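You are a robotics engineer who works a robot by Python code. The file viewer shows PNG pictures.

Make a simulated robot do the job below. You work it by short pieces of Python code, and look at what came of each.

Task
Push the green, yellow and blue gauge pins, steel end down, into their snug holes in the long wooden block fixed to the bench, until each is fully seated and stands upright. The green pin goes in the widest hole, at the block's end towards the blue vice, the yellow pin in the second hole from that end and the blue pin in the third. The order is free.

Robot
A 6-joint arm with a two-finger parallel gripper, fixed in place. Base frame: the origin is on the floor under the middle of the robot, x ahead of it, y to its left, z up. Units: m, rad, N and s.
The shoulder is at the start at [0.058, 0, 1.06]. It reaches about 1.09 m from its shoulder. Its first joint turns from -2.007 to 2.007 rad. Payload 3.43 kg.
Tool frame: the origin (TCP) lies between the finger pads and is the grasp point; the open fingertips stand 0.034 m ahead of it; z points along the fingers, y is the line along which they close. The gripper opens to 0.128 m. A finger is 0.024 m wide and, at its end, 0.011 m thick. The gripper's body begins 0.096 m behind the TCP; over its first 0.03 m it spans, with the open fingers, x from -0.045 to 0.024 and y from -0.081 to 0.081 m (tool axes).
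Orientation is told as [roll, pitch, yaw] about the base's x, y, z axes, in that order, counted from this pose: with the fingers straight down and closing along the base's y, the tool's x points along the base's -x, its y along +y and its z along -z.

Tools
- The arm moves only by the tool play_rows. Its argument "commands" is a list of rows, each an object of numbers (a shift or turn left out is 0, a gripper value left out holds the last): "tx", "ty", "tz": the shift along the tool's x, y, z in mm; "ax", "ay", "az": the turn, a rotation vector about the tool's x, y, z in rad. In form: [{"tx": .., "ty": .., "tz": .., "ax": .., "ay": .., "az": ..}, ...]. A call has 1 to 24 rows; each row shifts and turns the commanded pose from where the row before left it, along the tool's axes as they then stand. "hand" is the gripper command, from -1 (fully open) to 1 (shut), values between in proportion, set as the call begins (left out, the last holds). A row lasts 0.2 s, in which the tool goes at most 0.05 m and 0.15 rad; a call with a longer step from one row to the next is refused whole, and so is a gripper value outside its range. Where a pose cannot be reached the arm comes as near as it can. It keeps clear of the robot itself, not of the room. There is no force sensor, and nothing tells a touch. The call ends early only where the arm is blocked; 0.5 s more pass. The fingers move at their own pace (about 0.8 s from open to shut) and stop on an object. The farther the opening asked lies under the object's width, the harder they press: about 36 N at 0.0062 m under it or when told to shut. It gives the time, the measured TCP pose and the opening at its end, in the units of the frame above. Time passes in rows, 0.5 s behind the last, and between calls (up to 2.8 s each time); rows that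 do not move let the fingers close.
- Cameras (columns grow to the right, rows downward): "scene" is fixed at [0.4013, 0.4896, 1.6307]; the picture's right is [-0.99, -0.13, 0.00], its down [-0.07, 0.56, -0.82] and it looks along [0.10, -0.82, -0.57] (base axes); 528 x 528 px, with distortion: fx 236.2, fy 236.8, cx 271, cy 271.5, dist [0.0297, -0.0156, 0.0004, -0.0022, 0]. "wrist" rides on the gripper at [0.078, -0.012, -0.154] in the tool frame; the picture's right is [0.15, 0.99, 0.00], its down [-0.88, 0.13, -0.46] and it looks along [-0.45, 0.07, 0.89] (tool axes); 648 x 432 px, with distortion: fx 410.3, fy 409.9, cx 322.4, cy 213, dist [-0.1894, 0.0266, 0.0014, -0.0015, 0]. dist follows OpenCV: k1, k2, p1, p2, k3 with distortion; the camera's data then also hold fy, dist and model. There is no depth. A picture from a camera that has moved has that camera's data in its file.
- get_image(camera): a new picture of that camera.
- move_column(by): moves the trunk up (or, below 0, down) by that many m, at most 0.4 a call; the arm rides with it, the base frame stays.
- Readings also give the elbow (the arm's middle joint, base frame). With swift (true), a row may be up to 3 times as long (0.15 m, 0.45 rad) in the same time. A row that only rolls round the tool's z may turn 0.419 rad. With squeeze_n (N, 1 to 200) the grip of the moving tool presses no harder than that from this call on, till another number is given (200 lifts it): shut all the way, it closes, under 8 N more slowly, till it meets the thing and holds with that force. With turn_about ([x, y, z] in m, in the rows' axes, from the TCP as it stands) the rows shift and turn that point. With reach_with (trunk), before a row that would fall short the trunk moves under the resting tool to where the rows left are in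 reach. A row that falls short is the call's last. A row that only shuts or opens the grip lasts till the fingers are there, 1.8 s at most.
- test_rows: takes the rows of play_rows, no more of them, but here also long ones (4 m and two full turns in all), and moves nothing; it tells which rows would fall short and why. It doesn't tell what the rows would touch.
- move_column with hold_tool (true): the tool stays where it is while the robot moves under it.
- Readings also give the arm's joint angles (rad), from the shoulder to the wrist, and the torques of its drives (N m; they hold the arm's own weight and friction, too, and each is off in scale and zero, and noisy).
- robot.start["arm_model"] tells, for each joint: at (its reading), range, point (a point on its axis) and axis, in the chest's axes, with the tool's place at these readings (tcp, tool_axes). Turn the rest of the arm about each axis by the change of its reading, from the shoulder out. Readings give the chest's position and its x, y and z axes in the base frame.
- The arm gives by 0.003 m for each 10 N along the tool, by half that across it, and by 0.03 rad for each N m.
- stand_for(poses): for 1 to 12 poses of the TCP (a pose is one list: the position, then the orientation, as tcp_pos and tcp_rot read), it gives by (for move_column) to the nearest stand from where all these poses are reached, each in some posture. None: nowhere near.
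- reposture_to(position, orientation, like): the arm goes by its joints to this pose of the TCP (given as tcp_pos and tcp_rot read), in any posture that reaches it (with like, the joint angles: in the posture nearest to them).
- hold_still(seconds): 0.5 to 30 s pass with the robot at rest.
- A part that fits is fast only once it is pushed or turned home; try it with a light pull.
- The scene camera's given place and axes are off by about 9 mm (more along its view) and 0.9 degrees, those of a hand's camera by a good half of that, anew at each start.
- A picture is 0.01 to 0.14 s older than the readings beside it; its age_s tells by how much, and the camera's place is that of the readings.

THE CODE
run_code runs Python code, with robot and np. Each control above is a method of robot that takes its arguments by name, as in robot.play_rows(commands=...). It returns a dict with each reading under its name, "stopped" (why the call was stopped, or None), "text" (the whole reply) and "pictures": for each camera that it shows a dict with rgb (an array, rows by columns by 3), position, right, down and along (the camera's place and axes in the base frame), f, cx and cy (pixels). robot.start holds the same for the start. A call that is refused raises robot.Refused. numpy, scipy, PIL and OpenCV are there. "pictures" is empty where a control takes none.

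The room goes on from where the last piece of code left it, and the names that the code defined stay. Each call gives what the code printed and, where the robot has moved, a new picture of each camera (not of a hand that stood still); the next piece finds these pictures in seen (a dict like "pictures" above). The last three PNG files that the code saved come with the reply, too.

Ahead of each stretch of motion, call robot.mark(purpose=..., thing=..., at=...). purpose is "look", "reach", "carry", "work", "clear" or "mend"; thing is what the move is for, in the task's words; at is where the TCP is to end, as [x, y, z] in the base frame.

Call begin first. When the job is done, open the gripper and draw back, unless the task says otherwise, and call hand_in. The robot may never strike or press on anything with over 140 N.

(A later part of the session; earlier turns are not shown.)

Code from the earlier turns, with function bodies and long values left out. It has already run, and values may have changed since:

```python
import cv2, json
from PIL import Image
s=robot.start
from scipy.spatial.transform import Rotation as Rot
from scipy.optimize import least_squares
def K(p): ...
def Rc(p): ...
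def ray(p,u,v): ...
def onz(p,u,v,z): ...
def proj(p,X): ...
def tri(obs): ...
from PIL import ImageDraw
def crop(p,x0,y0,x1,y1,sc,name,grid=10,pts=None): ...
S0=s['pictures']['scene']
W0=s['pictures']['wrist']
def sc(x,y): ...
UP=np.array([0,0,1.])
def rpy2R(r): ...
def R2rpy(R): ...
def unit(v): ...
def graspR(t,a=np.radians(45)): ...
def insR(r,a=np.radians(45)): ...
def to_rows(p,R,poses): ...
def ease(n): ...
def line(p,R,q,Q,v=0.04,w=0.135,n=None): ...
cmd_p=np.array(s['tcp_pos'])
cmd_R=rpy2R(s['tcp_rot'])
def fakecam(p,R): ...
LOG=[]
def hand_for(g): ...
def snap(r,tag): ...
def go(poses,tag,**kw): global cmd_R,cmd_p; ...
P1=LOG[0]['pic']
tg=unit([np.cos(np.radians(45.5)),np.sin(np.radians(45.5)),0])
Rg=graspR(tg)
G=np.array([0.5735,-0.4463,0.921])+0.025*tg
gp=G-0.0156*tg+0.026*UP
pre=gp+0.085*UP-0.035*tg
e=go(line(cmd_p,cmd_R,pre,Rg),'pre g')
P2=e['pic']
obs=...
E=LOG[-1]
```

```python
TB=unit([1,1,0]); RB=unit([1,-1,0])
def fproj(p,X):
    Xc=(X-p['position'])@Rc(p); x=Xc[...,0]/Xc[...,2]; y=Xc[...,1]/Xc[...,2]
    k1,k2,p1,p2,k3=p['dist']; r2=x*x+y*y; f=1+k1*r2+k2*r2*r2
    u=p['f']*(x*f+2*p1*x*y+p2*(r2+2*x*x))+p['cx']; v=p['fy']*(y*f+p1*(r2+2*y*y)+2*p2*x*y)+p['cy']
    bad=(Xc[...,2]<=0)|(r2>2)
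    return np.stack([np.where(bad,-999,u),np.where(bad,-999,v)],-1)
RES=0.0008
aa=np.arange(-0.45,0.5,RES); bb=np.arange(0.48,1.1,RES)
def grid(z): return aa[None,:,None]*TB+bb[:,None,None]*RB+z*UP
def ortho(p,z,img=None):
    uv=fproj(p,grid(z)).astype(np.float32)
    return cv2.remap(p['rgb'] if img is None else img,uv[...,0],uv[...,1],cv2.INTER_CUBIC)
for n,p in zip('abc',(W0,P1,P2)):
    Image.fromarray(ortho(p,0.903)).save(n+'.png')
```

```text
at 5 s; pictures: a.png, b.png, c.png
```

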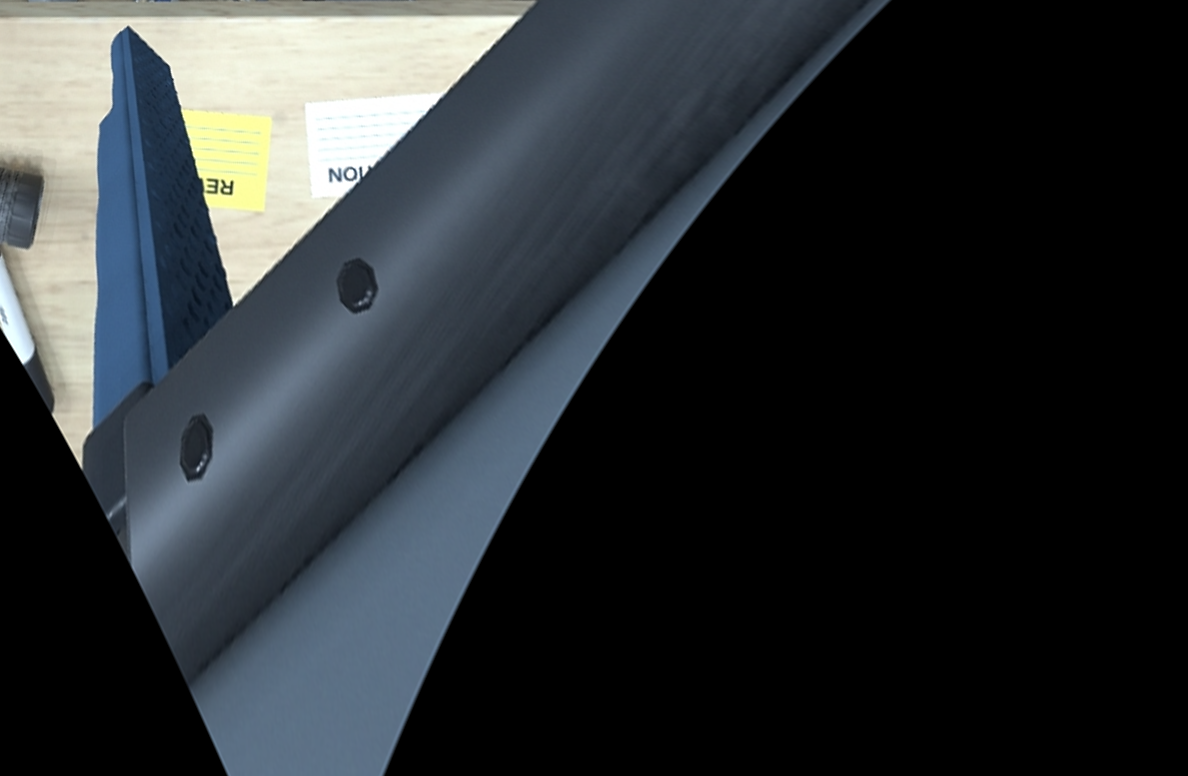

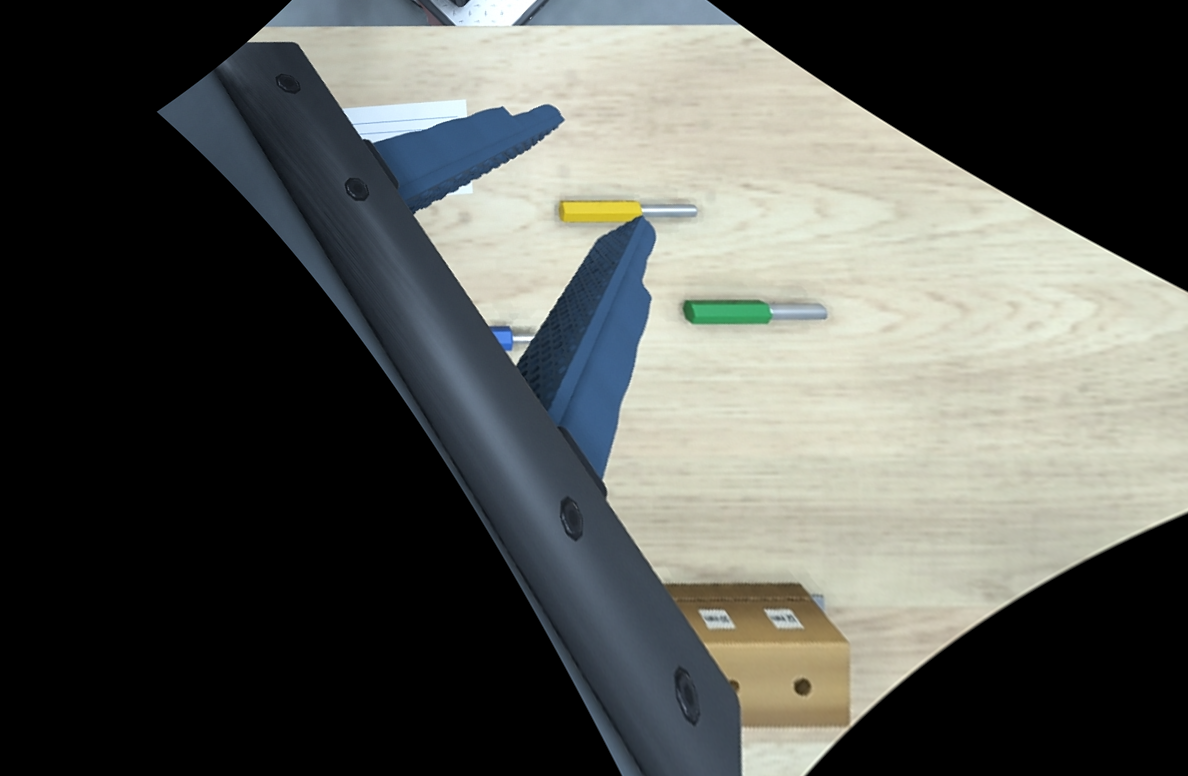

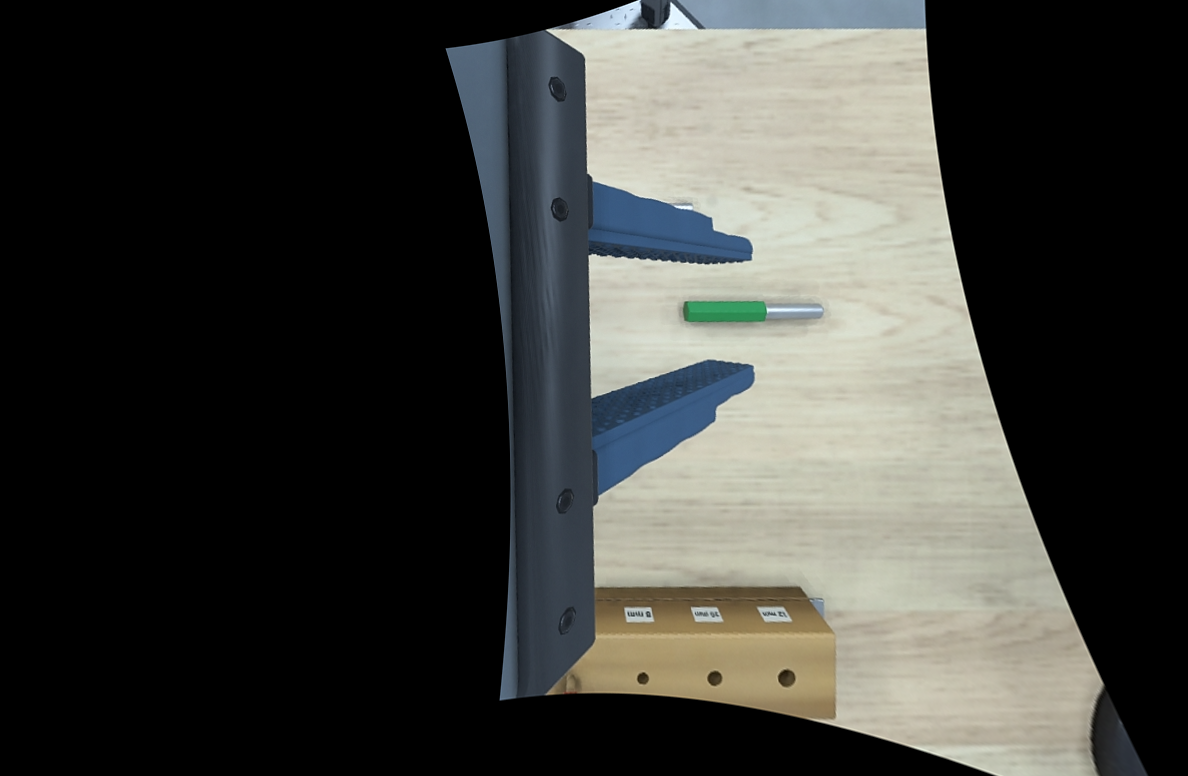

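```python
from scipy import ndimage as ndi
VIEWS=[dict(pic=W0,p=np.array(s['tcp_pos']),R=rpy2R(s['tcp_rot']))]+LOG
def corr(p,c,n=None):
    R=Rc(p); U,_,Vt=np.linalg.svd(R); R=U@Vt
    pos=p['position']+R@c[3:6]; M=R@Rot.from_rotvec(c[:3]).as_matrix()
    if n is not None: pos=pos+n[3:]; M=M@Rot.from_rotvec(n[:3]).as_matrix()
    d=dict(p); d.update(position=pos,right=M[:,0],down=M[:,1],along=M[:,2]); return d
def benchmask(p):
    im=cv2.GaussianBlur(p['rgb'],(0,0),1).astype(float); r,g,b=im[...,0],im[...,1],im[...,2]
    m=(g>140)&(r-b>2)&((r-b)/r<0.24)&(g-r<14)
    m[:4]=0;m[-4:]=0;m[:,:4]=0;m[:,-4:]=0
    return ndi.binary_erosion(m,iterations=4)
def prep(p,z):
    g=p['rgb'].astype(np.float32)@np.array([.3,.35,.35],np.float32)
    o=ortho(p,z,np.log(g+1)); m=ortho(p,z,benchmask(p).astype(np.float32))>0.95
    m[bb<0.508]=0
    mf=m.astype(np.float32)
    bl=lambda s_:cv2.GaussianBlur(o*mf,(0,0),s_)/(cv2.GaussianBlur(mf,(0,0),s_)+1e-6)
    return (bl(1.1)-bl(5))*mf,m
def match(pa,pb,z,h=20,sr=8,step=24,thr=0.7,A=None,B=None):
    (a,ma),(b,mb)=A or prep(pa,z),B or prep(pb,z); out=[]
    for y in range(h+sr,len(bb)-h-sr-1,step):
        for x in range(h+sr,len(aa)-h-sr-1,step):
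            if ma[y-h:y+h+1,x-h:x+h+1].mean()<.97 or mb[y-h-2:y+h+3,x-h-2:x+h+3].mean()<.97: continue
            c=cv2.matchTemplate(b[y-h-sr:y+h+sr+1,x-h-sr:x+h+sr+1],a[y-h:y+h+1,x-h:x+h+1],cv2.TM_CCOEFF_NORMED)
            j,i=np.unravel_index(c.argmax(),c.shape)
            if c[j,i]<thr or min(i,j)<1 or max(i,j)>2*sr-1: continue
            g=np.array([c[j,i+1]-c[j,i-1],c[j+1,i]-c[j-1,i]])/2
            hxy=(c[j+1,i+1]+c[j-1,i-1]-c[j+1,i-1]-c[j-1,i+1])/4
            H=-np.array([[c[j,i+1]+c[j,i-1]-2*c[j,i],hxy],[hxy,c[j+1,i]+c[j-1,i]-2*c[j,i]]])
            if np.linalg.eigvalsh(H)[0]<=2e-3: continue
            d=np.linalg.solve(H,g)+[i-sr,j-sr]
            Xa=aa[x]*TB+bb[y]*RB+z*UP; Xb=Xa+RES*(d[0]*TB+d[1]*RB)
            Wt=np.linalg.cholesky(H/(1.03-c[j,i])*15).T/RES
            out.append((fproj(pa,Xa),fproj(pb,Xb),Wt,d,c[j,i]))
    return out
def und(p,uv):
    x=cv2.undistortPointsIter(np.array(uv,float).reshape(-1,1,2),K(p),np.array(p['dist'],float),None,None,(3,100,1e-10))[:,0]
    return np.c_[x,np.ones(len(x))]
def hit(c,n,z):
    d=n@Rc(c).T; return c['position']+d*((z-c['position'][2])/d[:,2])[:,None]
M={}
for i,j in [(0,1),(1,2)]:
    M[i,j]=match(VIEWS[i]['pic'],VIEWS[j]['pic'],0.903,sr=12)
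    d=np.array([m[3] for m in M[i,j]]); print(i,j,len(d),np.median(d,0) if len(d) else '',d.std(0) if len(d) else '')
print(np.array([np.r_[m[3],m[4]] for m in M[0,1]]).round(2))
crop(W0,180,250,330,340,7,'a.png'); crop(P1,100,190,220,310,8,'b.png')
```

```text
0 1 3 [4.01757613 7.701543  ] [0.08596387 0.05924136]
1 2 175 [0.67684701 3.72218713] [0.43788811 0.29398676]
[[4.02 7.81 0.95]
 [3.87 7.7  0.95]
 [4.08 7.67 0.91]]
at 5 s; pictures: a.png, b.png
```

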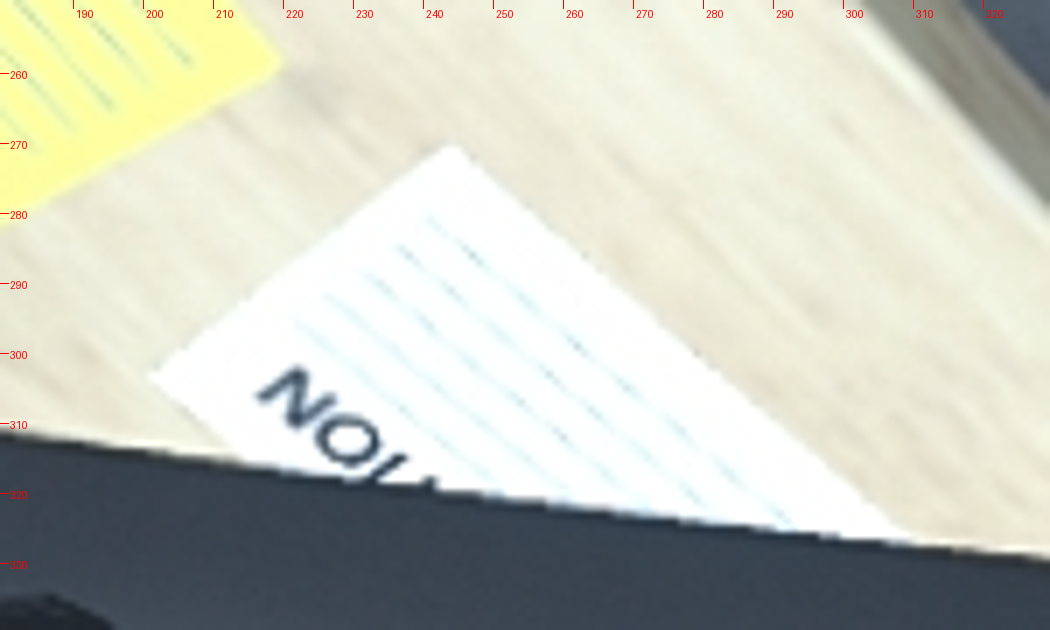

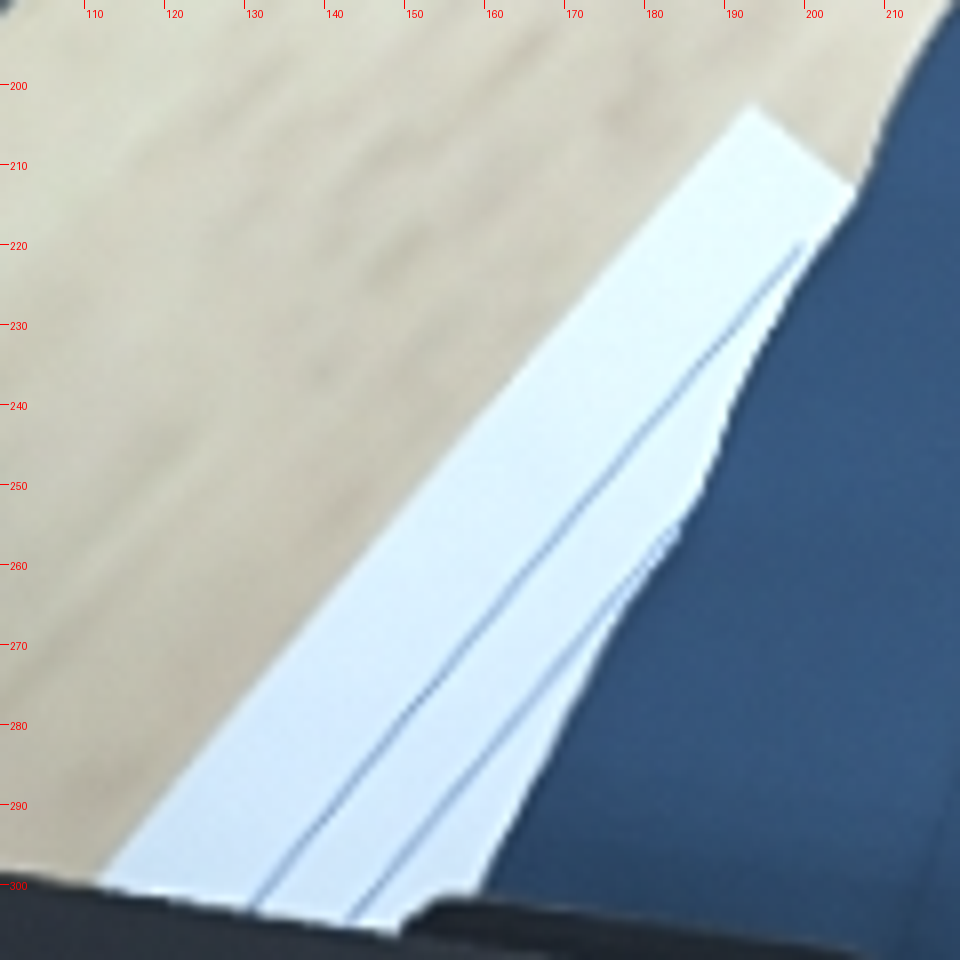

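```python
FING=[(0.1277,1,-1,(195.3,140.7)),(0.1277,-1,-1,(195.3,184.3)),(0.1277,1,1,(454.3,175.8)),(0.1277,-1,1,(442.5,216.3)),
      (0.0499,1,-1,(274.7,150.0)),(0.0499,1,1,(380.6,164.7)),(0.0499,-1,1,(371.3,207.5))]
PTS={}
def toolcam():
    ps=np.array([v['R'].T@(v['pic']['position']-v['p']) for v in VIEWS]); 
    Rm=Rot.from_matrix(np.array([v['R'].T@Rc(v['pic']) for v in VIEWS])).mean().as_matrix()
    d=dict(W0); d.update(position=ps.mean(0),right=Rm[:,0],down=Rm[:,1],along=Rm[:,2]); return d
def BA(sp=0.0002,sr_=0.0005,verbose=True,usef=True):
    nv=len(VIEWS); TC=toolcam()
    D={k:(und(W0,[m[0] for m in v]),und(W0,[m[1] for m in v]),np.array([m[2] for m in v])) for k,v in M.items() if len(v)}
    names=list(PTS); X0=[tri([(VIEWS[i]['pic'],*uv) for i,uv in PTS[n].items()])[0] for n in names]
    def f(x):
        c=x[:6];z=x[6];w,dl,tz=x[7:10];nz=x[10:10+6*nv].reshape(nv,6);X=x[10+6*nv:].reshape(-1,3)
        C=[corr(v['pic'],c,nz[i]) for i,v in enumerate(VIEWS)]; r=[]
        for (i,j),(a,b,Wt) in D.items():
            d=hit(C[i],a,z)-hit(C[j],b,z); d=np.c_[d@TB,d@RB]
            r.append(np.einsum('nij,nj->ni',Wt,d).ravel()*0.35)
        for n,Xn in zip(names,X):
            for i,uv in PTS[n].items(): r.append((fproj(C[i],Xn)-uv)/0.3)
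        T=corr(TC,c)
        if usef:
          for g,sx,sy,uv in FING: r.append((fproj(T,np.array([sx*w/2,sy*(g/2+dl),tz]))-uv)/0.5)
        r+=[c[:3]/0.008,c[3:]/0.004,[(w-.0235)/.001,dl/.001,(tz-.034)/.0006],(nz[:,:3]/sr_).ravel(),(nz[:,3:]/sp).ravel()]
        return np.concatenate(r)
    x0=np.r_[np.zeros(6),0.903,.024,0,.034,np.zeros(6*nv),np.ravel(X0)]
    o=least_squares(f,x0,x_scale=1e-3,loss='soft_l1',f_scale=2)
    cov=np.linalg.inv(o.jac.T@o.jac); sd=np.sqrt(np.diag(cov)); x=o.x
    if verbose:
        print('c',(x[:6]*1000).round(2),'sd',(sd[:6]*1000).round(2)); print('z',x[6].round(5),sd[6].round(5),'fing',x[7:10].round(4),'rms',np.sqrt(np.mean(o.fun**2)).round(2))
        print((x[10:10+6*nv].reshape(nv,6)*1000).round(2))
    nz=x[10:10+6*nv].reshape(nv,6)
    return dict(c=x[:6],z=x[6],C=[corr(v['pic'],x[:6],nz[i]) for i,v in enumerate(VIEWS)],T=corr(TC,x[:6]),X=dict(zip(names,x[10+6*nv:].reshape(-1,3))),o=o)
B=BA(usef=False)
B=BA()
print(B['T']['position'], B['o'].fun[-41:-27].round(1))
for k,(a,b) in obs.items():
    X,res=tri([(B['C'][1],*a),(B['C'][2],*b)]); print(k,X.round(4),res)
```

```text
c [ 1.24  0.66  2.08 -2.31  1.4   0.15] sd [1.24 1.21 3.1  0.77 1.   3.95]
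z 0.89914 0.00379 fing [0.0235 0.     0.034 ] rms 0.26
[[-0.04 -0.23  0.04  0.02 -0.07  0.01]
 [ 0.04  0.33  0.89  0.01  0.14  0.34]
 [ 0.01 -0.09 -0.97 -0.04 -0.07 -0.37]]
c [ 0.07  0.86  5.04 -1.52  0.64 -1.35] sd [1.   1.02 1.27 0.25 0.36 1.07]
z 0.89976 0.00116 fing [0.0235 0.0011 0.034 ] rms 0.29
[[-0.21 -0.24  0.03  0.06 -0.07  0.04]
 [-0.08 -0.04  0.93 -0.1   0.08  0.37]
 [ 0.24  0.16 -1.03  0.04 -0.01 -0.52]]
[ 0.07704422 -0.01287071 -0.15541953] [ 0.8 -0.5 -0.7  0.4  0.7 -0.  -0.   0.3  0.2  0.5 -0.3 -0.  -0.1 -1. ]
g top-end L [ 0.5784 -0.4412  0.9095] [array([-0.01,  0.13]), array([-0.09, -0.15])]
g top-end R [ 0.582 -0.446  0.917] [array([ 0.02, -0.17]), array([0.12, 0.19])]
h1 [ 0.8042 -0.5839  0.9409] [array([0.04, 0.09]), array([-0.11, -0.07])]
blk c [ 0.8089 -0.5384  0.8981] [array([-0.04, -0.21]), array([0.21, 0.19])]
blk ct [ 0.8085 -0.5388  0.9396] [array([0.06, 0.26]), array([-0.29, -0.24])]
plate [ 0.8272 -0.5316  0.9001] [array([-0.01, -0.05]), array([0.05, 0.04])]
lab1a [ 0.7885 -0.5544  0.9201] [array([0., 0.]), array([-0., -0.])]
lab1c [ 0.7734 -0.5692  0.933 ] [array([-0.06, -0.18]), array([0.21, 0.15])]
lab2a [ 0.7533 -0.5903  0.9196] [array([-0.02, -0.06]), array([0.08, 0.05])]
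lab2c [ 0.7379 -0.6045  0.9328] [array([-0.12, -0.26]), array([0.34, 0.21])]
at 5 s; pictures: none, as the robot has not moved
```

```python
from scipy.spatial import ConvexHull
def frame(t,ref=UP):
    t=unit(t); u=unit(ref-t*(ref@t)); return t,u,np.cross(t,u)
def pin_parts(S,t,roll,Rh,Lh,rs,Ls,ref=UP,ch=0.0008):
    t,u,v=frame(t,ref); k=roll+np.arange(6)*np.pi/3
    hx=Rh*(np.cos(k)[:,None]*u+np.sin(k)[:,None]*v)
    k=np.arange(48)*np.pi/24; ci=np.cos(k)[:,None]*u+np.sin(k)[:,None]*v
    return np.r_[S+hx,S-Lh*t+hx], np.r_[S+rs*ci,S+(Ls-ch)*t+rs*ci,S+Ls*t+(rs-ch)*ci]
def hullpts(uv,step=1.5):
    h=ConvexHull(uv); P=uv[h.vertices]; Q=np.roll(P,-1,0); L=np.linalg.norm(Q-P,axis=1); cs=np.r_[0,np.cumsum(L)]
    ss=np.arange(0.5,cs[-1],step); i=np.searchsorted(cs,ss)-1; d=(Q-P)/L[:,None]
    return P[i]+d[i]*(ss-cs[i])[:,None], np.c_[d[i,1],-d[i,0]]
def sdist(uv,pts):
    eq=ConvexHull(uv).equations; return (pts@eq[:,:2].T+eq[:,2]).max(1)
def edges(img,pts,nrm,rng=2.5,minc=6):
    ss=np.arange(-rng-1,rng+1.01,.25); XY=pts[:,None]+nrm[:,None]*ss[None,:,None]
    pr=np.stack([ndi.map_coordinates(img[...,c],[XY[...,1],XY[...,0]],order=3) for c in range(img.shape[2])],-1)
    g=np.linalg.norm(pr[:,4:]-pr[:,:-4],axis=2); sm=ss[2:-2]; k=g.argmax(1); ok=(k>0)&(k<len(sm)-1)&(g.max(1)>minc); k=np.clip(k,1,len(sm)-2); n=np.arange(len(k))
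    a,b,c=g[n,k-1],g[n,k],g[n,k+1]; off=sm[k]+.25*.5*(a-c)/(a-2*b+c-1e-9)
    return pts+nrm*off[:,None],ok
def fingermask(p):
    im=p['rgb'].astype(float); r,g,b=im[...,0],im[...,1],im[...,2]
    m=(r<95)&(g<125)&(b>=g)&(b-g<55)&(b<165)
    return ndi.binary_dilation(ndi.binary_opening(m,iterations=2),iterations=3)
def fit_pin(cams,par,free,prior={},ref=UP,it=(3.5,2,1.5,1.5),masks=None,axis0=None,parts=(0,1)):
    par=dict(par)
    def model(pr):
        if axis0 is None: t=np.array([np.cos(pr['yaw'])*np.cos(pr['tilt']),np.sin(pr['yaw'])*np.cos(pr['tilt']),np.sin(pr['tilt'])])
        else:
            t0,u,v=frame(axis0,ref); t=unit(t0+pr['tilt']*u+pr['yaw']*v)
        S=np.array([pr['x'],pr['y'],pr['z']]); return S,t,pin_parts(S,t,pr['roll'],pr['Rh'],pr['Lh'],pr['rs'],pr['Ls'],ref)
    for rng in it:
        E=[]; S,t,PP=model(par)
        for ci,c in enumerate(cams):
            img=c['rgb'].astype(float); fm=fingermask(c) if masks is None else masks[ci]; UV=[fproj(c,P) for P in PP]
            for k in parts:
                pts,nr=hullpts(UV[k]); ok=(pts[:,0]>4)&(pts[:,0]<643)&(pts[:,1]>4)&(pts[:,1]<427); pts,nr=pts[ok],nr[ok]
                ok=(sdist(UV[1-k],pts)>2)&~fm[pts[:,1].round().astype(int),pts[:,0].round().astype(int)]
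                if ok.sum()==0: continue
                q,ok2=edges(img,pts[ok],nr[ok],rng); E.append((ci,k,q[ok2]))
        def f(x):
            pr=dict(par); pr.update(zip(free,x)); S,t,PP=model(pr)
            return np.concatenate([(sdist(fproj(cams[ci],PP[k]),q)-pr.get('bias',0))/0.4 for ci,k,q in E]+[[(pr[k]-m)/sg for k,(m,sg) in prior.items()]])
        o=least_squares(f,[par[k] for k in free],x_scale=1e-3,loss='soft_l1',diff_step=None); par.update(zip(free,o.x))
    sd=np.sqrt(np.diag(np.linalg.pinv(o.jac.T@o.jac))); S,t,PP=model(par)
    print({k:(round(float(par[k]),5),round(float(q),5)) for k,q in zip(free,sd)},'rms px',(np.sqrt(np.mean(o.fun**2))*.4).round(2))
    return dict(par=par,S=S,t=t,PP=PP,E=E,tip=S+par['Ls']*t)
def show_fit(F,cams,ci,name,sc=7,pad=12):
    c=cams[ci]; UV=[fproj(c,P) for P in F['PP']]; al=np.concatenate(UV)
    x0,y0=np.maximum(al.min(0)-pad,0).astype(int); x1,y1=np.minimum(al.max(0)+pad,[648,432]).astype(int)
    im=Image.fromarray(c['rgb'][y0:y1,x0:x1]).resize(((x1-x0)*sc,(y1-y0)*sc),Image.BICUBIC); d=ImageDraw.Draw(im)
    for uv in UV:
        P=(uv[ConvexHull(uv).vertices]-[x0-.5,y0-.5])*sc; d.line([tuple(q) for q in np.r_[P,P[:1]]],fill=(255,0,0))
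    for cj,k,q in F['E']:
        if cj==ci:
            for u,v in (q-[x0-.5,y0-.5])*sc: d.ellipse([u-1,v-1,u+1,v+1],fill=(0,0,0))
    im.save(name)
S_=hit(B['C'][2],und(P2,[(328,147)]),0.909)[0]
par=dict(x=S_[0],y=S_[1],z=0.909,yaw=np.radians(45.5),tilt=0,roll=0,Rh=.009,Lh=.062,rs=.006,Ls=.045,bias=0)
cams=B['C'][1:3]
Fg=fit_pin(cams,par,['x','y','z','yaw','tilt','roll','Rh','Lh','rs','Ls'])
show_fit(Fg,cams,0,'a.png',9); show_fit(Fg,cams,1,'b.png')
```

```text
{'x': (0.6237, 0.00026), 'y': (-0.40497, 0.00025), 'z': (0.909, 0.00017), 'yaw': (0.78463, 0.00113), 'tilt': (0.00071, 0.00475), 'roll': (0.0425, 0.01772), 'Rh': (0.00887, 6e-05), 'Lh': (0.0588, 0.00037), 'rs': (0.00615, 5e-05), 'Ls': (0.04549, 0.00041)} rms px 0.4
at 5 s; pictures: a.png, b.png
```

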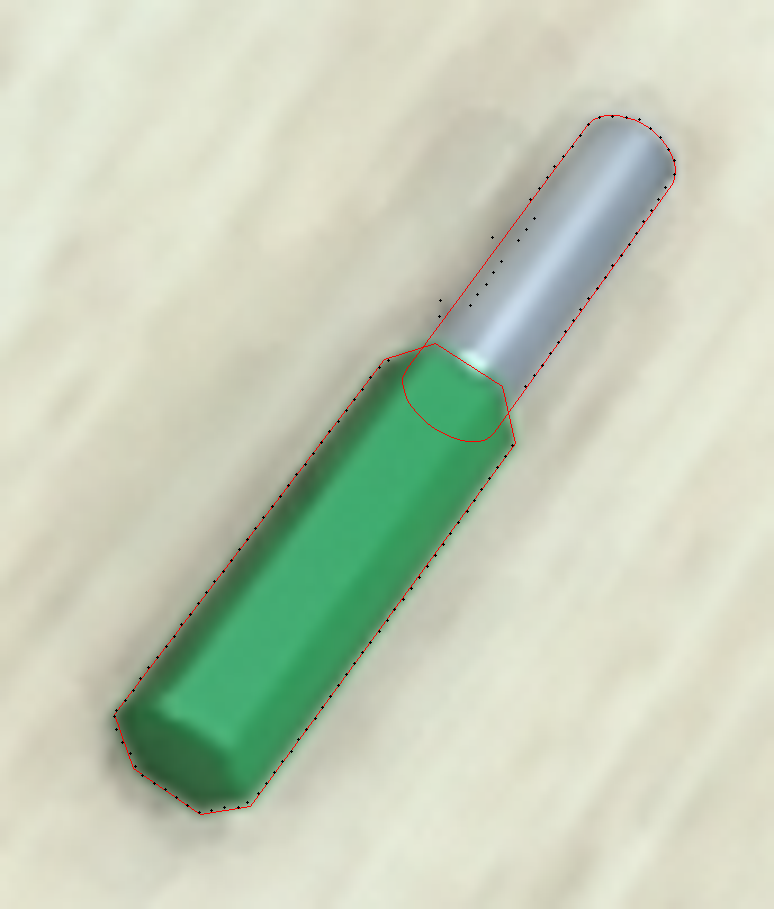

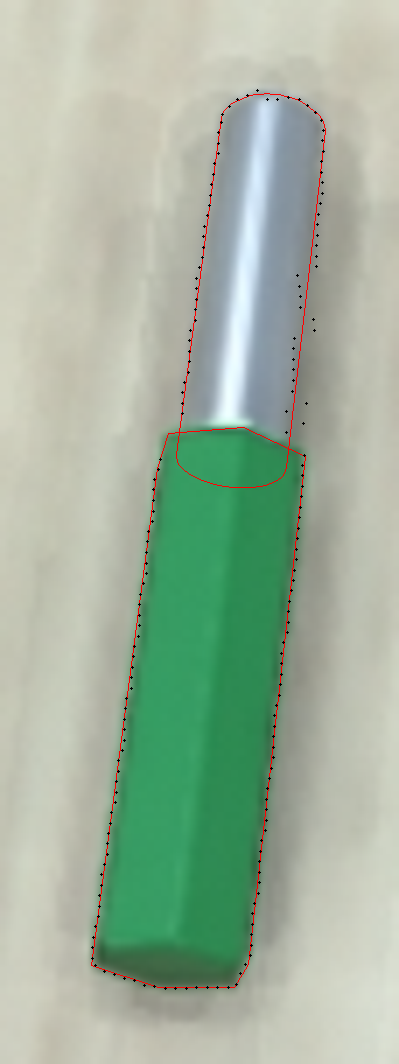

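```python
def toolpose(c,T):
    R=Rc(c)@Rc(T).T; return c['position']-R@T['position'],R
for i,v in enumerate(VIEWS[1:],1):
    p_,R_=toolpose(v['pic'],toolcam()); print(((p_-v['cp'])*1000).round(2),Rot.from_matrix(R_@v['cR'].T).as_rotvec().round(4))
def grasp_pose(F,zb,clear=0.0028,back=0.030):
    t=unit([F['t'][0],F['t'][1],0]); G=F['S']-back*t; R=graspR(t)
    p=G-0.01556*t; p[2]=zb+clear+0.03253; return p,R
gp,Rg=grasp_pose(Fg,B['z']); print(gp)
robot.mark(purpose='reach',thing='green gauge pin',at=gp.tolist())
def bez(p0,R0_,ctrl,p1,R1,n,last=None):
    rv=Rot.from_matrix(R0_.T@R1).as_rotvec(); out=[]
    P=[p0]+list(ctrl)+[p1]
    def at(f):
        Q=[np.array(x,float) for x in P]
        while len(Q)>1: Q=[a+(b-a)*f for a,b in zip(Q[:-1],Q[1:])]
        return Q[0]
    ff=np.linspace(0,1,200); X=np.array([at(f) for f in ff]); L=np.r_[0,np.cumsum(np.linalg.norm(np.diff(X,axis=0),axis=1))]; L/=L[-1]
    for f in (ease(n) if last is None else last):
        out.append((at(np.interp(f,L,ff)),R0_@Rot.from_rotvec(rv*f).as_matrix()))
    return out
path=bez(cmd_p,cmd_R,[gp+0.04*UP],gp,Rg,6,last=[.15,.42,.68,.86,.96,1])
e=go(path,'at g',hand=hand_for(0.036))
VIEWS.append(e)
```

```text
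[ 0.56 -0.85 -0.27] [ 0.0023  0.0033 -0.0017]
[ 1.04 -0.62 -0.46] [-0.0014  0.006   0.0049]
[ 0.59146258 -0.43716017  0.93509155]
at g 2 stopped None t 6.8 pos [0.5911, -0.4369, 0.934] err mm [-0.4  0.3 -1.1] rot err [ 0.0012  0.0018 -0.0009] gap 0.0366
 q [0.944, 0.801, 0.0, 1.393, 0.827, 1.243, 1.014] tau [-0.03, -35.05, 0.0, -9.97, 0.81, 0.31, 0.11]
at 7 s; pictures: scene, wrist
```

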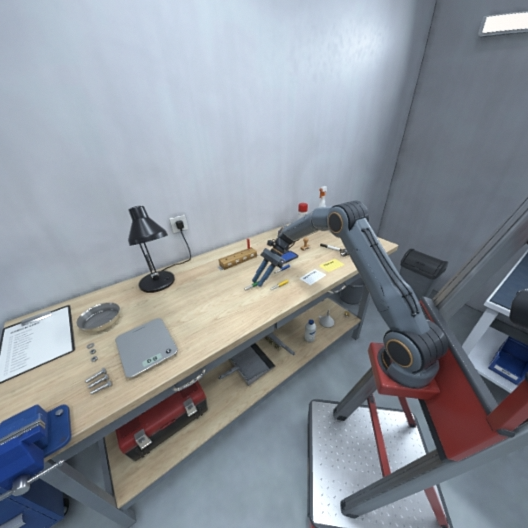

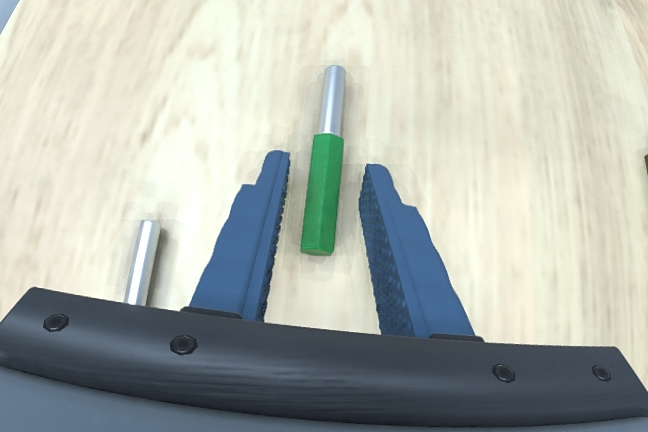

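```python
def addmatch(i,j,**kw):
    C=B['C']+[corr(v['pic'],B['c']) for v in VIEWS[len(B['C']):]]
    M[i,j]=match(C[i],C[j],B['z'],**kw); d=np.array([m[3] for m in M[i,j]]); print(i,j,len(d),(np.median(d,0).round(2),d.std(0).round(2)) if len(d) else '')
addmatch(0,1,h=14,step=14);addmatch(1,2);addmatch(1,3);addmatch(2,3)
B=BA(sp=0.0003,sr_=0.001)
cams=B['C'][1:4]
Fg=fit_pin(cams,Fg['par'],['x','y','z','yaw','tilt','roll','Rh','Lh','rs','Ls'])
show_fit(Fg,cams,2,'a.png',5)
p_,R_=toolpose(B['C'][3],B['T'])
print('tool',p_,'S in tool',R_.T@(Fg['S']-p_),'t',R_.T@Fg['t'],'corner z',(p_+R_@[-.012,0,.034])[2])
crop(B['C'][3],255,120,405,270,7,'b.png')
```

```text
0 1 14 (array([-0.08,  0.19]), array([0.2 , 0.08]))
1 2 186 (array([-0.02,  0.01]), array([0.14, 0.07]))
1 3 122 (array([-0.61, -0.68]), array([0.32, 0.38]))
2 3 111 (array([-0.62, -0.79]), array([0.28, 0.4 ]))
c [ 0.69  1.07  4.59 -1.68  0.55 -1.57] sd [1.01 0.92 1.28 0.22 0.35 1.07]
z 0.89972 0.00111 fing [0.0235 0.0012 0.034 ] rms 0.18
[[-0.41 -0.46 -0.04  0.07 -0.08  0.05]
 [-0.61 -0.26  0.35 -0.12  0.1   0.41]
 [ 0.19 -0.21 -1.68 -0.02 -0.06 -0.64]
 [ 0.73  0.81  0.92  0.06  0.04  0.05]]
{'x': (0.62379, 0.00015), 'y': (-0.40445, 0.00014), 'z': (0.90913, 0.00016), 'yaw': (0.78654, 0.00068), 'tilt': (0.00643, 0.00436), 'roll': (0.03269, 0.01263), 'Rh': (0.00887, 5e-05), 'Lh': (0.05918, 0.0002), 'rs': (0.00583, 4e-05), 'Ls': (0.04538, 0.00026)} rms px 0.4
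tool [ 0.59145262 -0.43753353  0.93362408] S in tool [ 0.0154514  -0.0005712   0.05001185] t [ 0.71257214 -0.00334012  0.7015909 ] corner z 0.901076429214976
at 7 s; pictures: a.png, b.png
```

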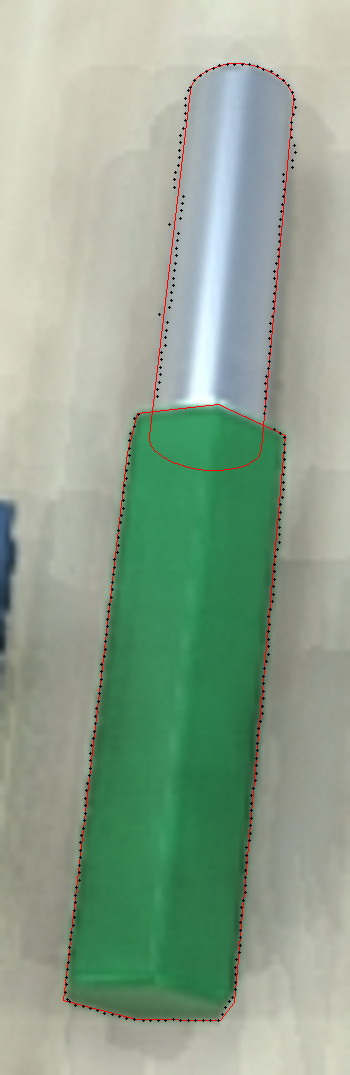

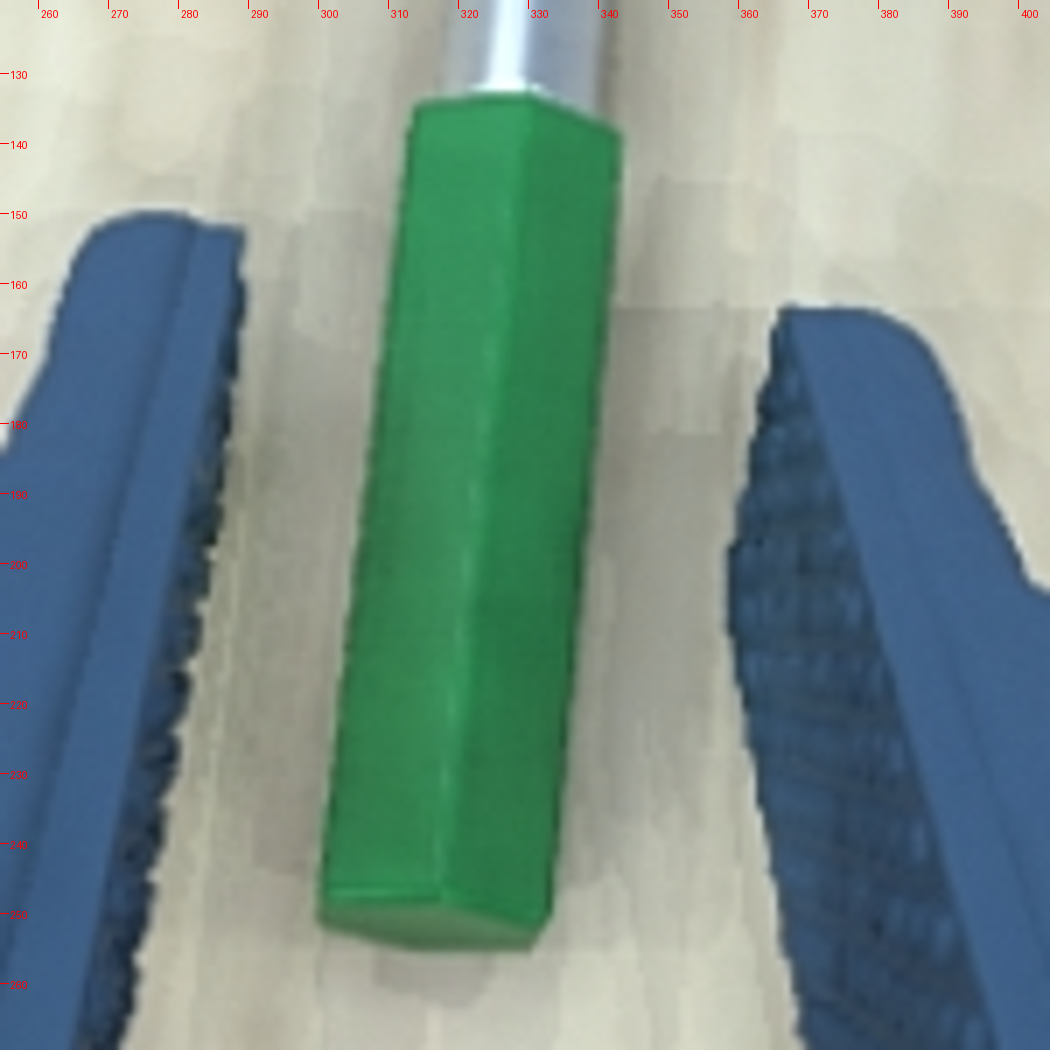

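```python
e=go([(cmd_p,cmd_R)],'close g',hand=1.0)
crop(e['pic'],255,50,405,270,5,'b.png')
```

```text
close g 3 stopped None t 7.8 pos [0.5912, -0.4369, 0.9338] err mm [-0.3  0.3 -1.3] rot err [ 0.0012  0.0018 -0.0009] gap 0.0168
 q [0.944, 0.801, 0.0, 1.391, 0.827, 1.243, 1.014] tau [0.13, -35.24, -0.1, -9.8, 0.93, 0.44, 0.11]
at 8 s; pictures: scene, wrist, b.png
```

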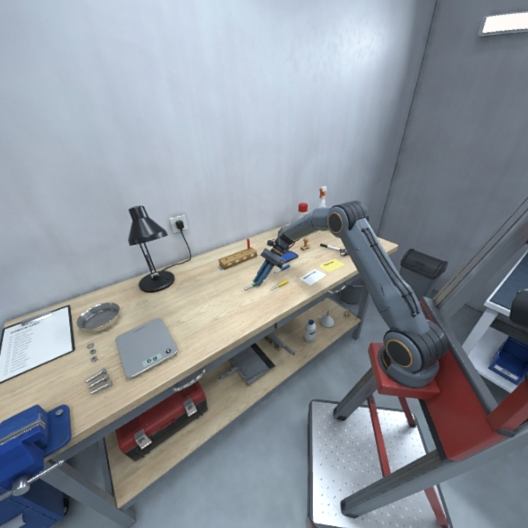

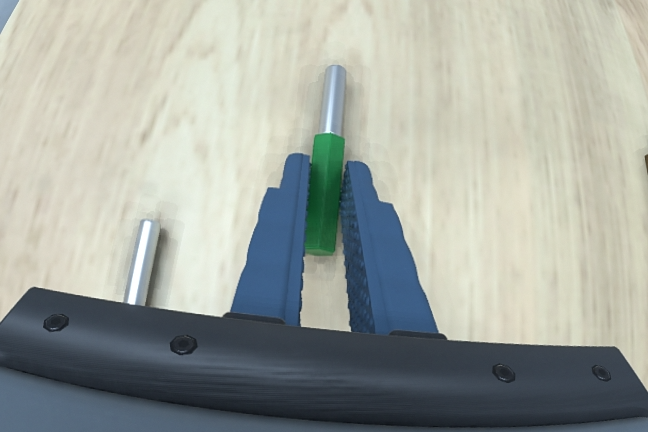

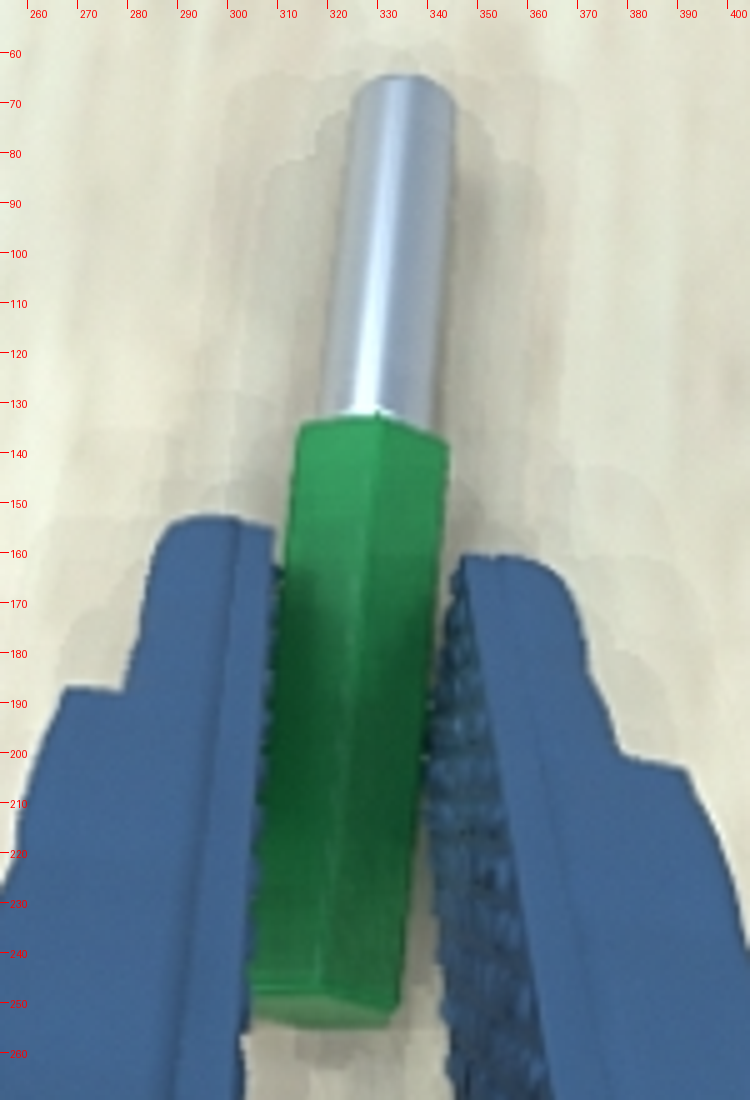

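```python
VIEWS.append(e)
def Tpic(e):
    d=dict(B['T']); d['rgb']=e['pic']['rgb']; return d
p_,R_=toolpose(B['C'][3],B['T']); St=R_.T@(Fg['S']-p_); tt=R_.T@Fg['t']
AX=unit([1,0,1]); REF=unit([1,0,-1])
par=dict(Fg['par']); par.update(x=St[0],y=St[1],z=St[2],yaw=0,tilt=0.0)
print('before');H0=fit_pin([Tpic(VIEWS[3])],par,['x','y','z','yaw','tilt','roll'],ref=REF,axis0=AX,prior={'z':(St[2],.001),'tilt':(0,.01)})
print('after');Hg=fit_pin([Tpic(e)],par,['x','y','z','yaw','tilt','roll'],ref=REF,axis0=AX,prior={'z':(St[2],.001),'tilt':(0,.01)})
print(Hg['tip'],Hg['t'])
H1=np.array([0.8042,-0.5839,0.940])
Ri=insR(RB)
def pose_for(tipw,Hh,Rn=None):
    Rn=Ri if Rn is None else Rn
    a=Rn@Hh['t']; ax=np.cross(a,-UP); R=Rot.from_rotvec(ax/np.linalg.norm(ax)*np.arcsin(np.linalg.norm(ax))).as_matrix()@Rn
    return tipw-R@Hh['tip'],R
def carry(p0,R0_,p1,R1,n=19,lift=0.13):
    rv=Rot.from_matrix(R0_.T@R1).as_rotvec()
    f=ease(n); w=np.ones(n); w[0]=0;w[1]=.5;w[-1]=.45;w[-2]=.85; g=np.cumsum(w)/w.sum()
    P=bez(p0,R0_,[p0+lift*UP,p1+0.03*UP],p1,R1,n)
    return [(P[i][0],R0_@Rot.from_rotvec(rv*g[i]).as_matrix()) for i in range(n)]
pA,RA=pose_for(H1+0.035*UP,Hg)
path=carry(cmd_p,cmd_R,pA,RA,n=17)
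rows=to_rows(cmd_p,cmd_R,path)
for (q,Q),r in zip(path,rows):
    print(q.round(3),'tip',(q+Q@Hg['tip']).round(3),'cam',(q+Q@B['T']['position']).round(3),round(np.linalg.norm([r['ax'],r['ay'],r['az']]),3),round(np.linalg.norm([r['tx'],r['ty'],r['tz']]),1))
print(robot.test_rows(commands=rows)['text'])
```

```text
before
{'x': (0.01528, 0.00018), 'y': (-0.00052, 3e-05), 'z': (0.05027, 0.00035), 'yaw': (-0.00322, 0.00075), 'tilt': (0.01329, 0.00618), 'roll': (0.03227, 0.00805)} rms px 0.41
after
{'x': (0.01568, 0.00021), 'y': (-0.00017, 5e-05), 'z': (0.04973, 0.0004), 'yaw': (-0.00583, 0.00116), 'tilt': (0.00522, 0.00689), 'roll': (0.00959, 0.01269)} rms px 0.53
[ 0.04792835 -0.00043794  0.08165102] [ 0.71077749 -0.00582852  0.70339277]
[ 0.592 -0.437  0.944] tip [ 0.656 -0.372  0.92 ] cam [ 0.543 -0.467  1.108] 0.0 8.9
[ 0.594 -0.439  0.96 ] tip [ 0.656 -0.373  0.933] cam [ 0.547 -0.461  1.126] 0.071 16.7
[ 0.6   -0.443  0.979] tip [ 0.656 -0.375  0.944] cam [ 0.554 -0.45   1.147] 0.142 19.6
[ 0.608 -0.448  0.996] tip [ 0.659 -0.381  0.953] cam [ 0.562 -0.439  1.163] 0.142 19.7
[ 0.619 -0.455  1.011] tip [ 0.664 -0.39   0.96 ] cam [ 0.571 -0.431  1.176] 0.142 19.7
[ 0.631 -0.463  1.024] tip [ 0.671 -0.401  0.966] cam [ 0.581 -0.424  1.186] 0.142 19.7
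[ 0.644 -0.472  1.035] tip [ 0.68  -0.413  0.97 ] cam [ 0.59  -0.419  1.192] 0.142 19.7
[ 0.658 -0.482  1.045] tip [ 0.689 -0.428  0.973] cam [ 0.599 -0.415  1.195] 0.142 19.7
[ 0.673 -0.491  1.053] tip [ 0.7   -0.444  0.976] cam [ 0.608 -0.413  1.195] 0.142 19.7
[ 0.689 -0.502  1.061] tip [ 0.712 -0.462  0.978] cam [ 0.617 -0.413  1.192] 0.142 19.7
[ 0.704 -0.512  1.066] tip [ 0.725 -0.48   0.98 ] cam [ 0.625 -0.415  1.187] 0.142 19.7
[ 0.72  -0.523  1.071] tip [ 0.738 -0.499  0.981] cam [ 0.633 -0.419  1.18 ] 0.142 19.7
[ 0.736 -0.533  1.075] tip [ 0.753 -0.519  0.983] cam [ 0.64  -0.425  1.171] 0.142 19.7
[ 0.753 -0.544  1.077] tip [ 0.769 -0.539  0.983] cam [ 0.647 -0.434  1.161] 0.142 19.7
[ 0.769 -0.555  1.077] tip [ 0.785 -0.56   0.983] cam [ 0.655 -0.444  1.148] 0.142 19.7
[ 0.783 -0.564  1.073] tip [ 0.799 -0.577  0.981] cam [ 0.661 -0.455  1.133] 0.12 16.6
[ 0.787 -0.567  1.067] tip [ 0.804 -0.584  0.975] cam [ 0.661 -0.46   1.121] 0.064 8.4
every row is in reach
at 8 s; pictures: scene, wrist
```

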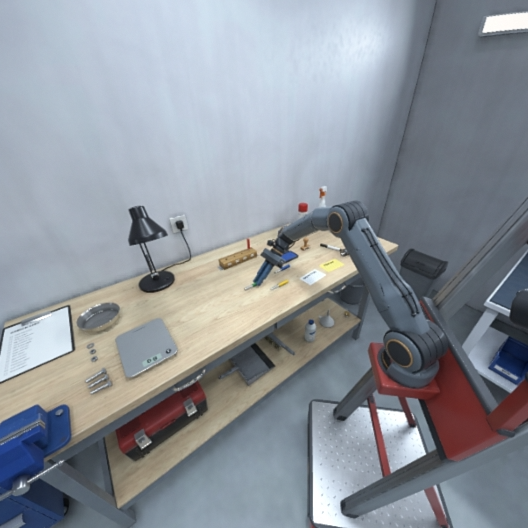

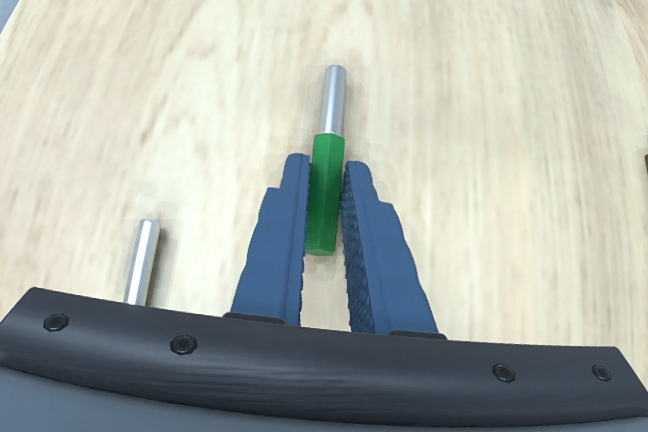

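```python
pA,RA=pose_for(H1+0.025*UP,Hg)
robot.mark(purpose='carry',thing='green gauge pin',at=pA.tolist())
e=go(carry(cmd_p,cmd_R,pA,RA,n=17),'over h1')
VIEWS.append(e)
crop(e['pic'],270,0,400,170,6,'b.png')
```

```text
over h1 4 stopped None t 11.7 pos [0.7863, -0.5671, 1.0564] err mm [-0.6 -0.3 -0.1] rot err [-0.0062  0.      0.0008] gap 0.0
 q [0.632, 0.812, 0.0, 1.063, -0.23, 0.489, 0.312] tau [0.21, -37.29, -0.16, -11.75, -0.16, -1.1, 0.16]
at 12 s; pictures: scene, wrist, b.png
```

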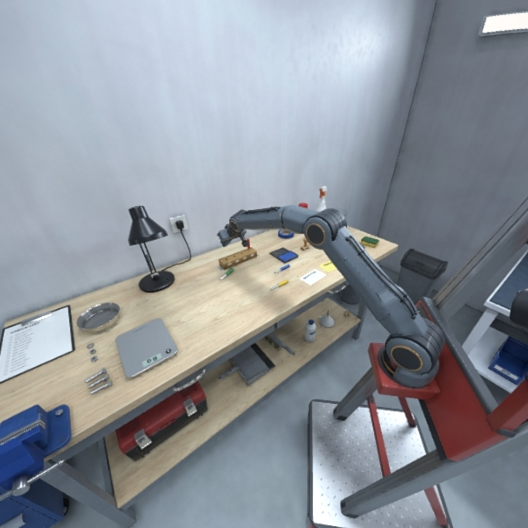

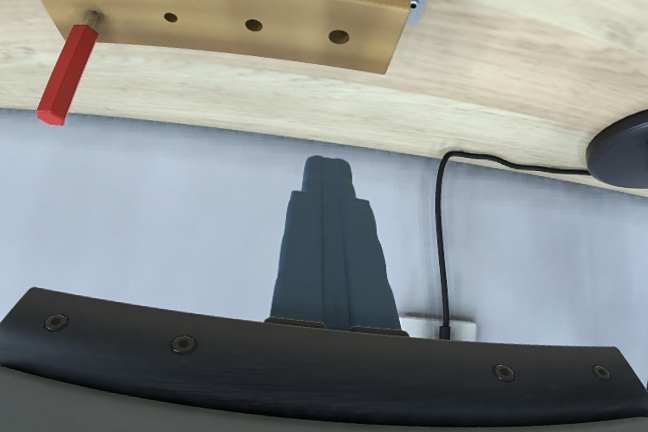

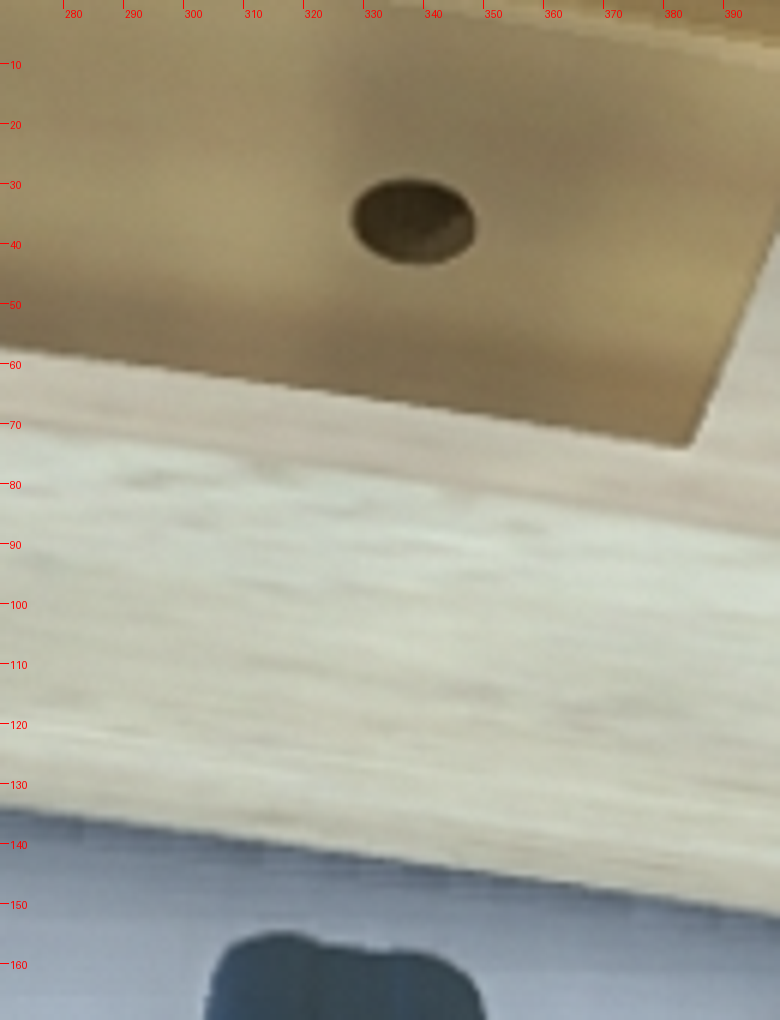

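```python
S1=seen['scene']
crop(S1,205,230,305,300,12,'a.png')
crop(e['pic'],20,0,200,135,6,'b.png')
for uv in [(220,279),(233.5,269.5)]: print(onz(S1,*uv,0.909), )
print(onz(S0,*sc(358,668),.909),Fg['tip'],onz(S0,*sc(520,597),.909),Fg['S']-.06*Fg['t'])
```

```text
[ 0.78292337 -0.4439876   0.909     ]
[ 0.73661278 -0.53676498  0.909     ]
[ 0.64265062 -0.38211085  0.909     ] [ 0.65583739 -0.37232822  0.90941741] [ 0.56600782 -0.45568724  0.909     ] [ 0.58141123 -0.4469245   0.90873961]
at 12 s; pictures: a.png, b.png
```

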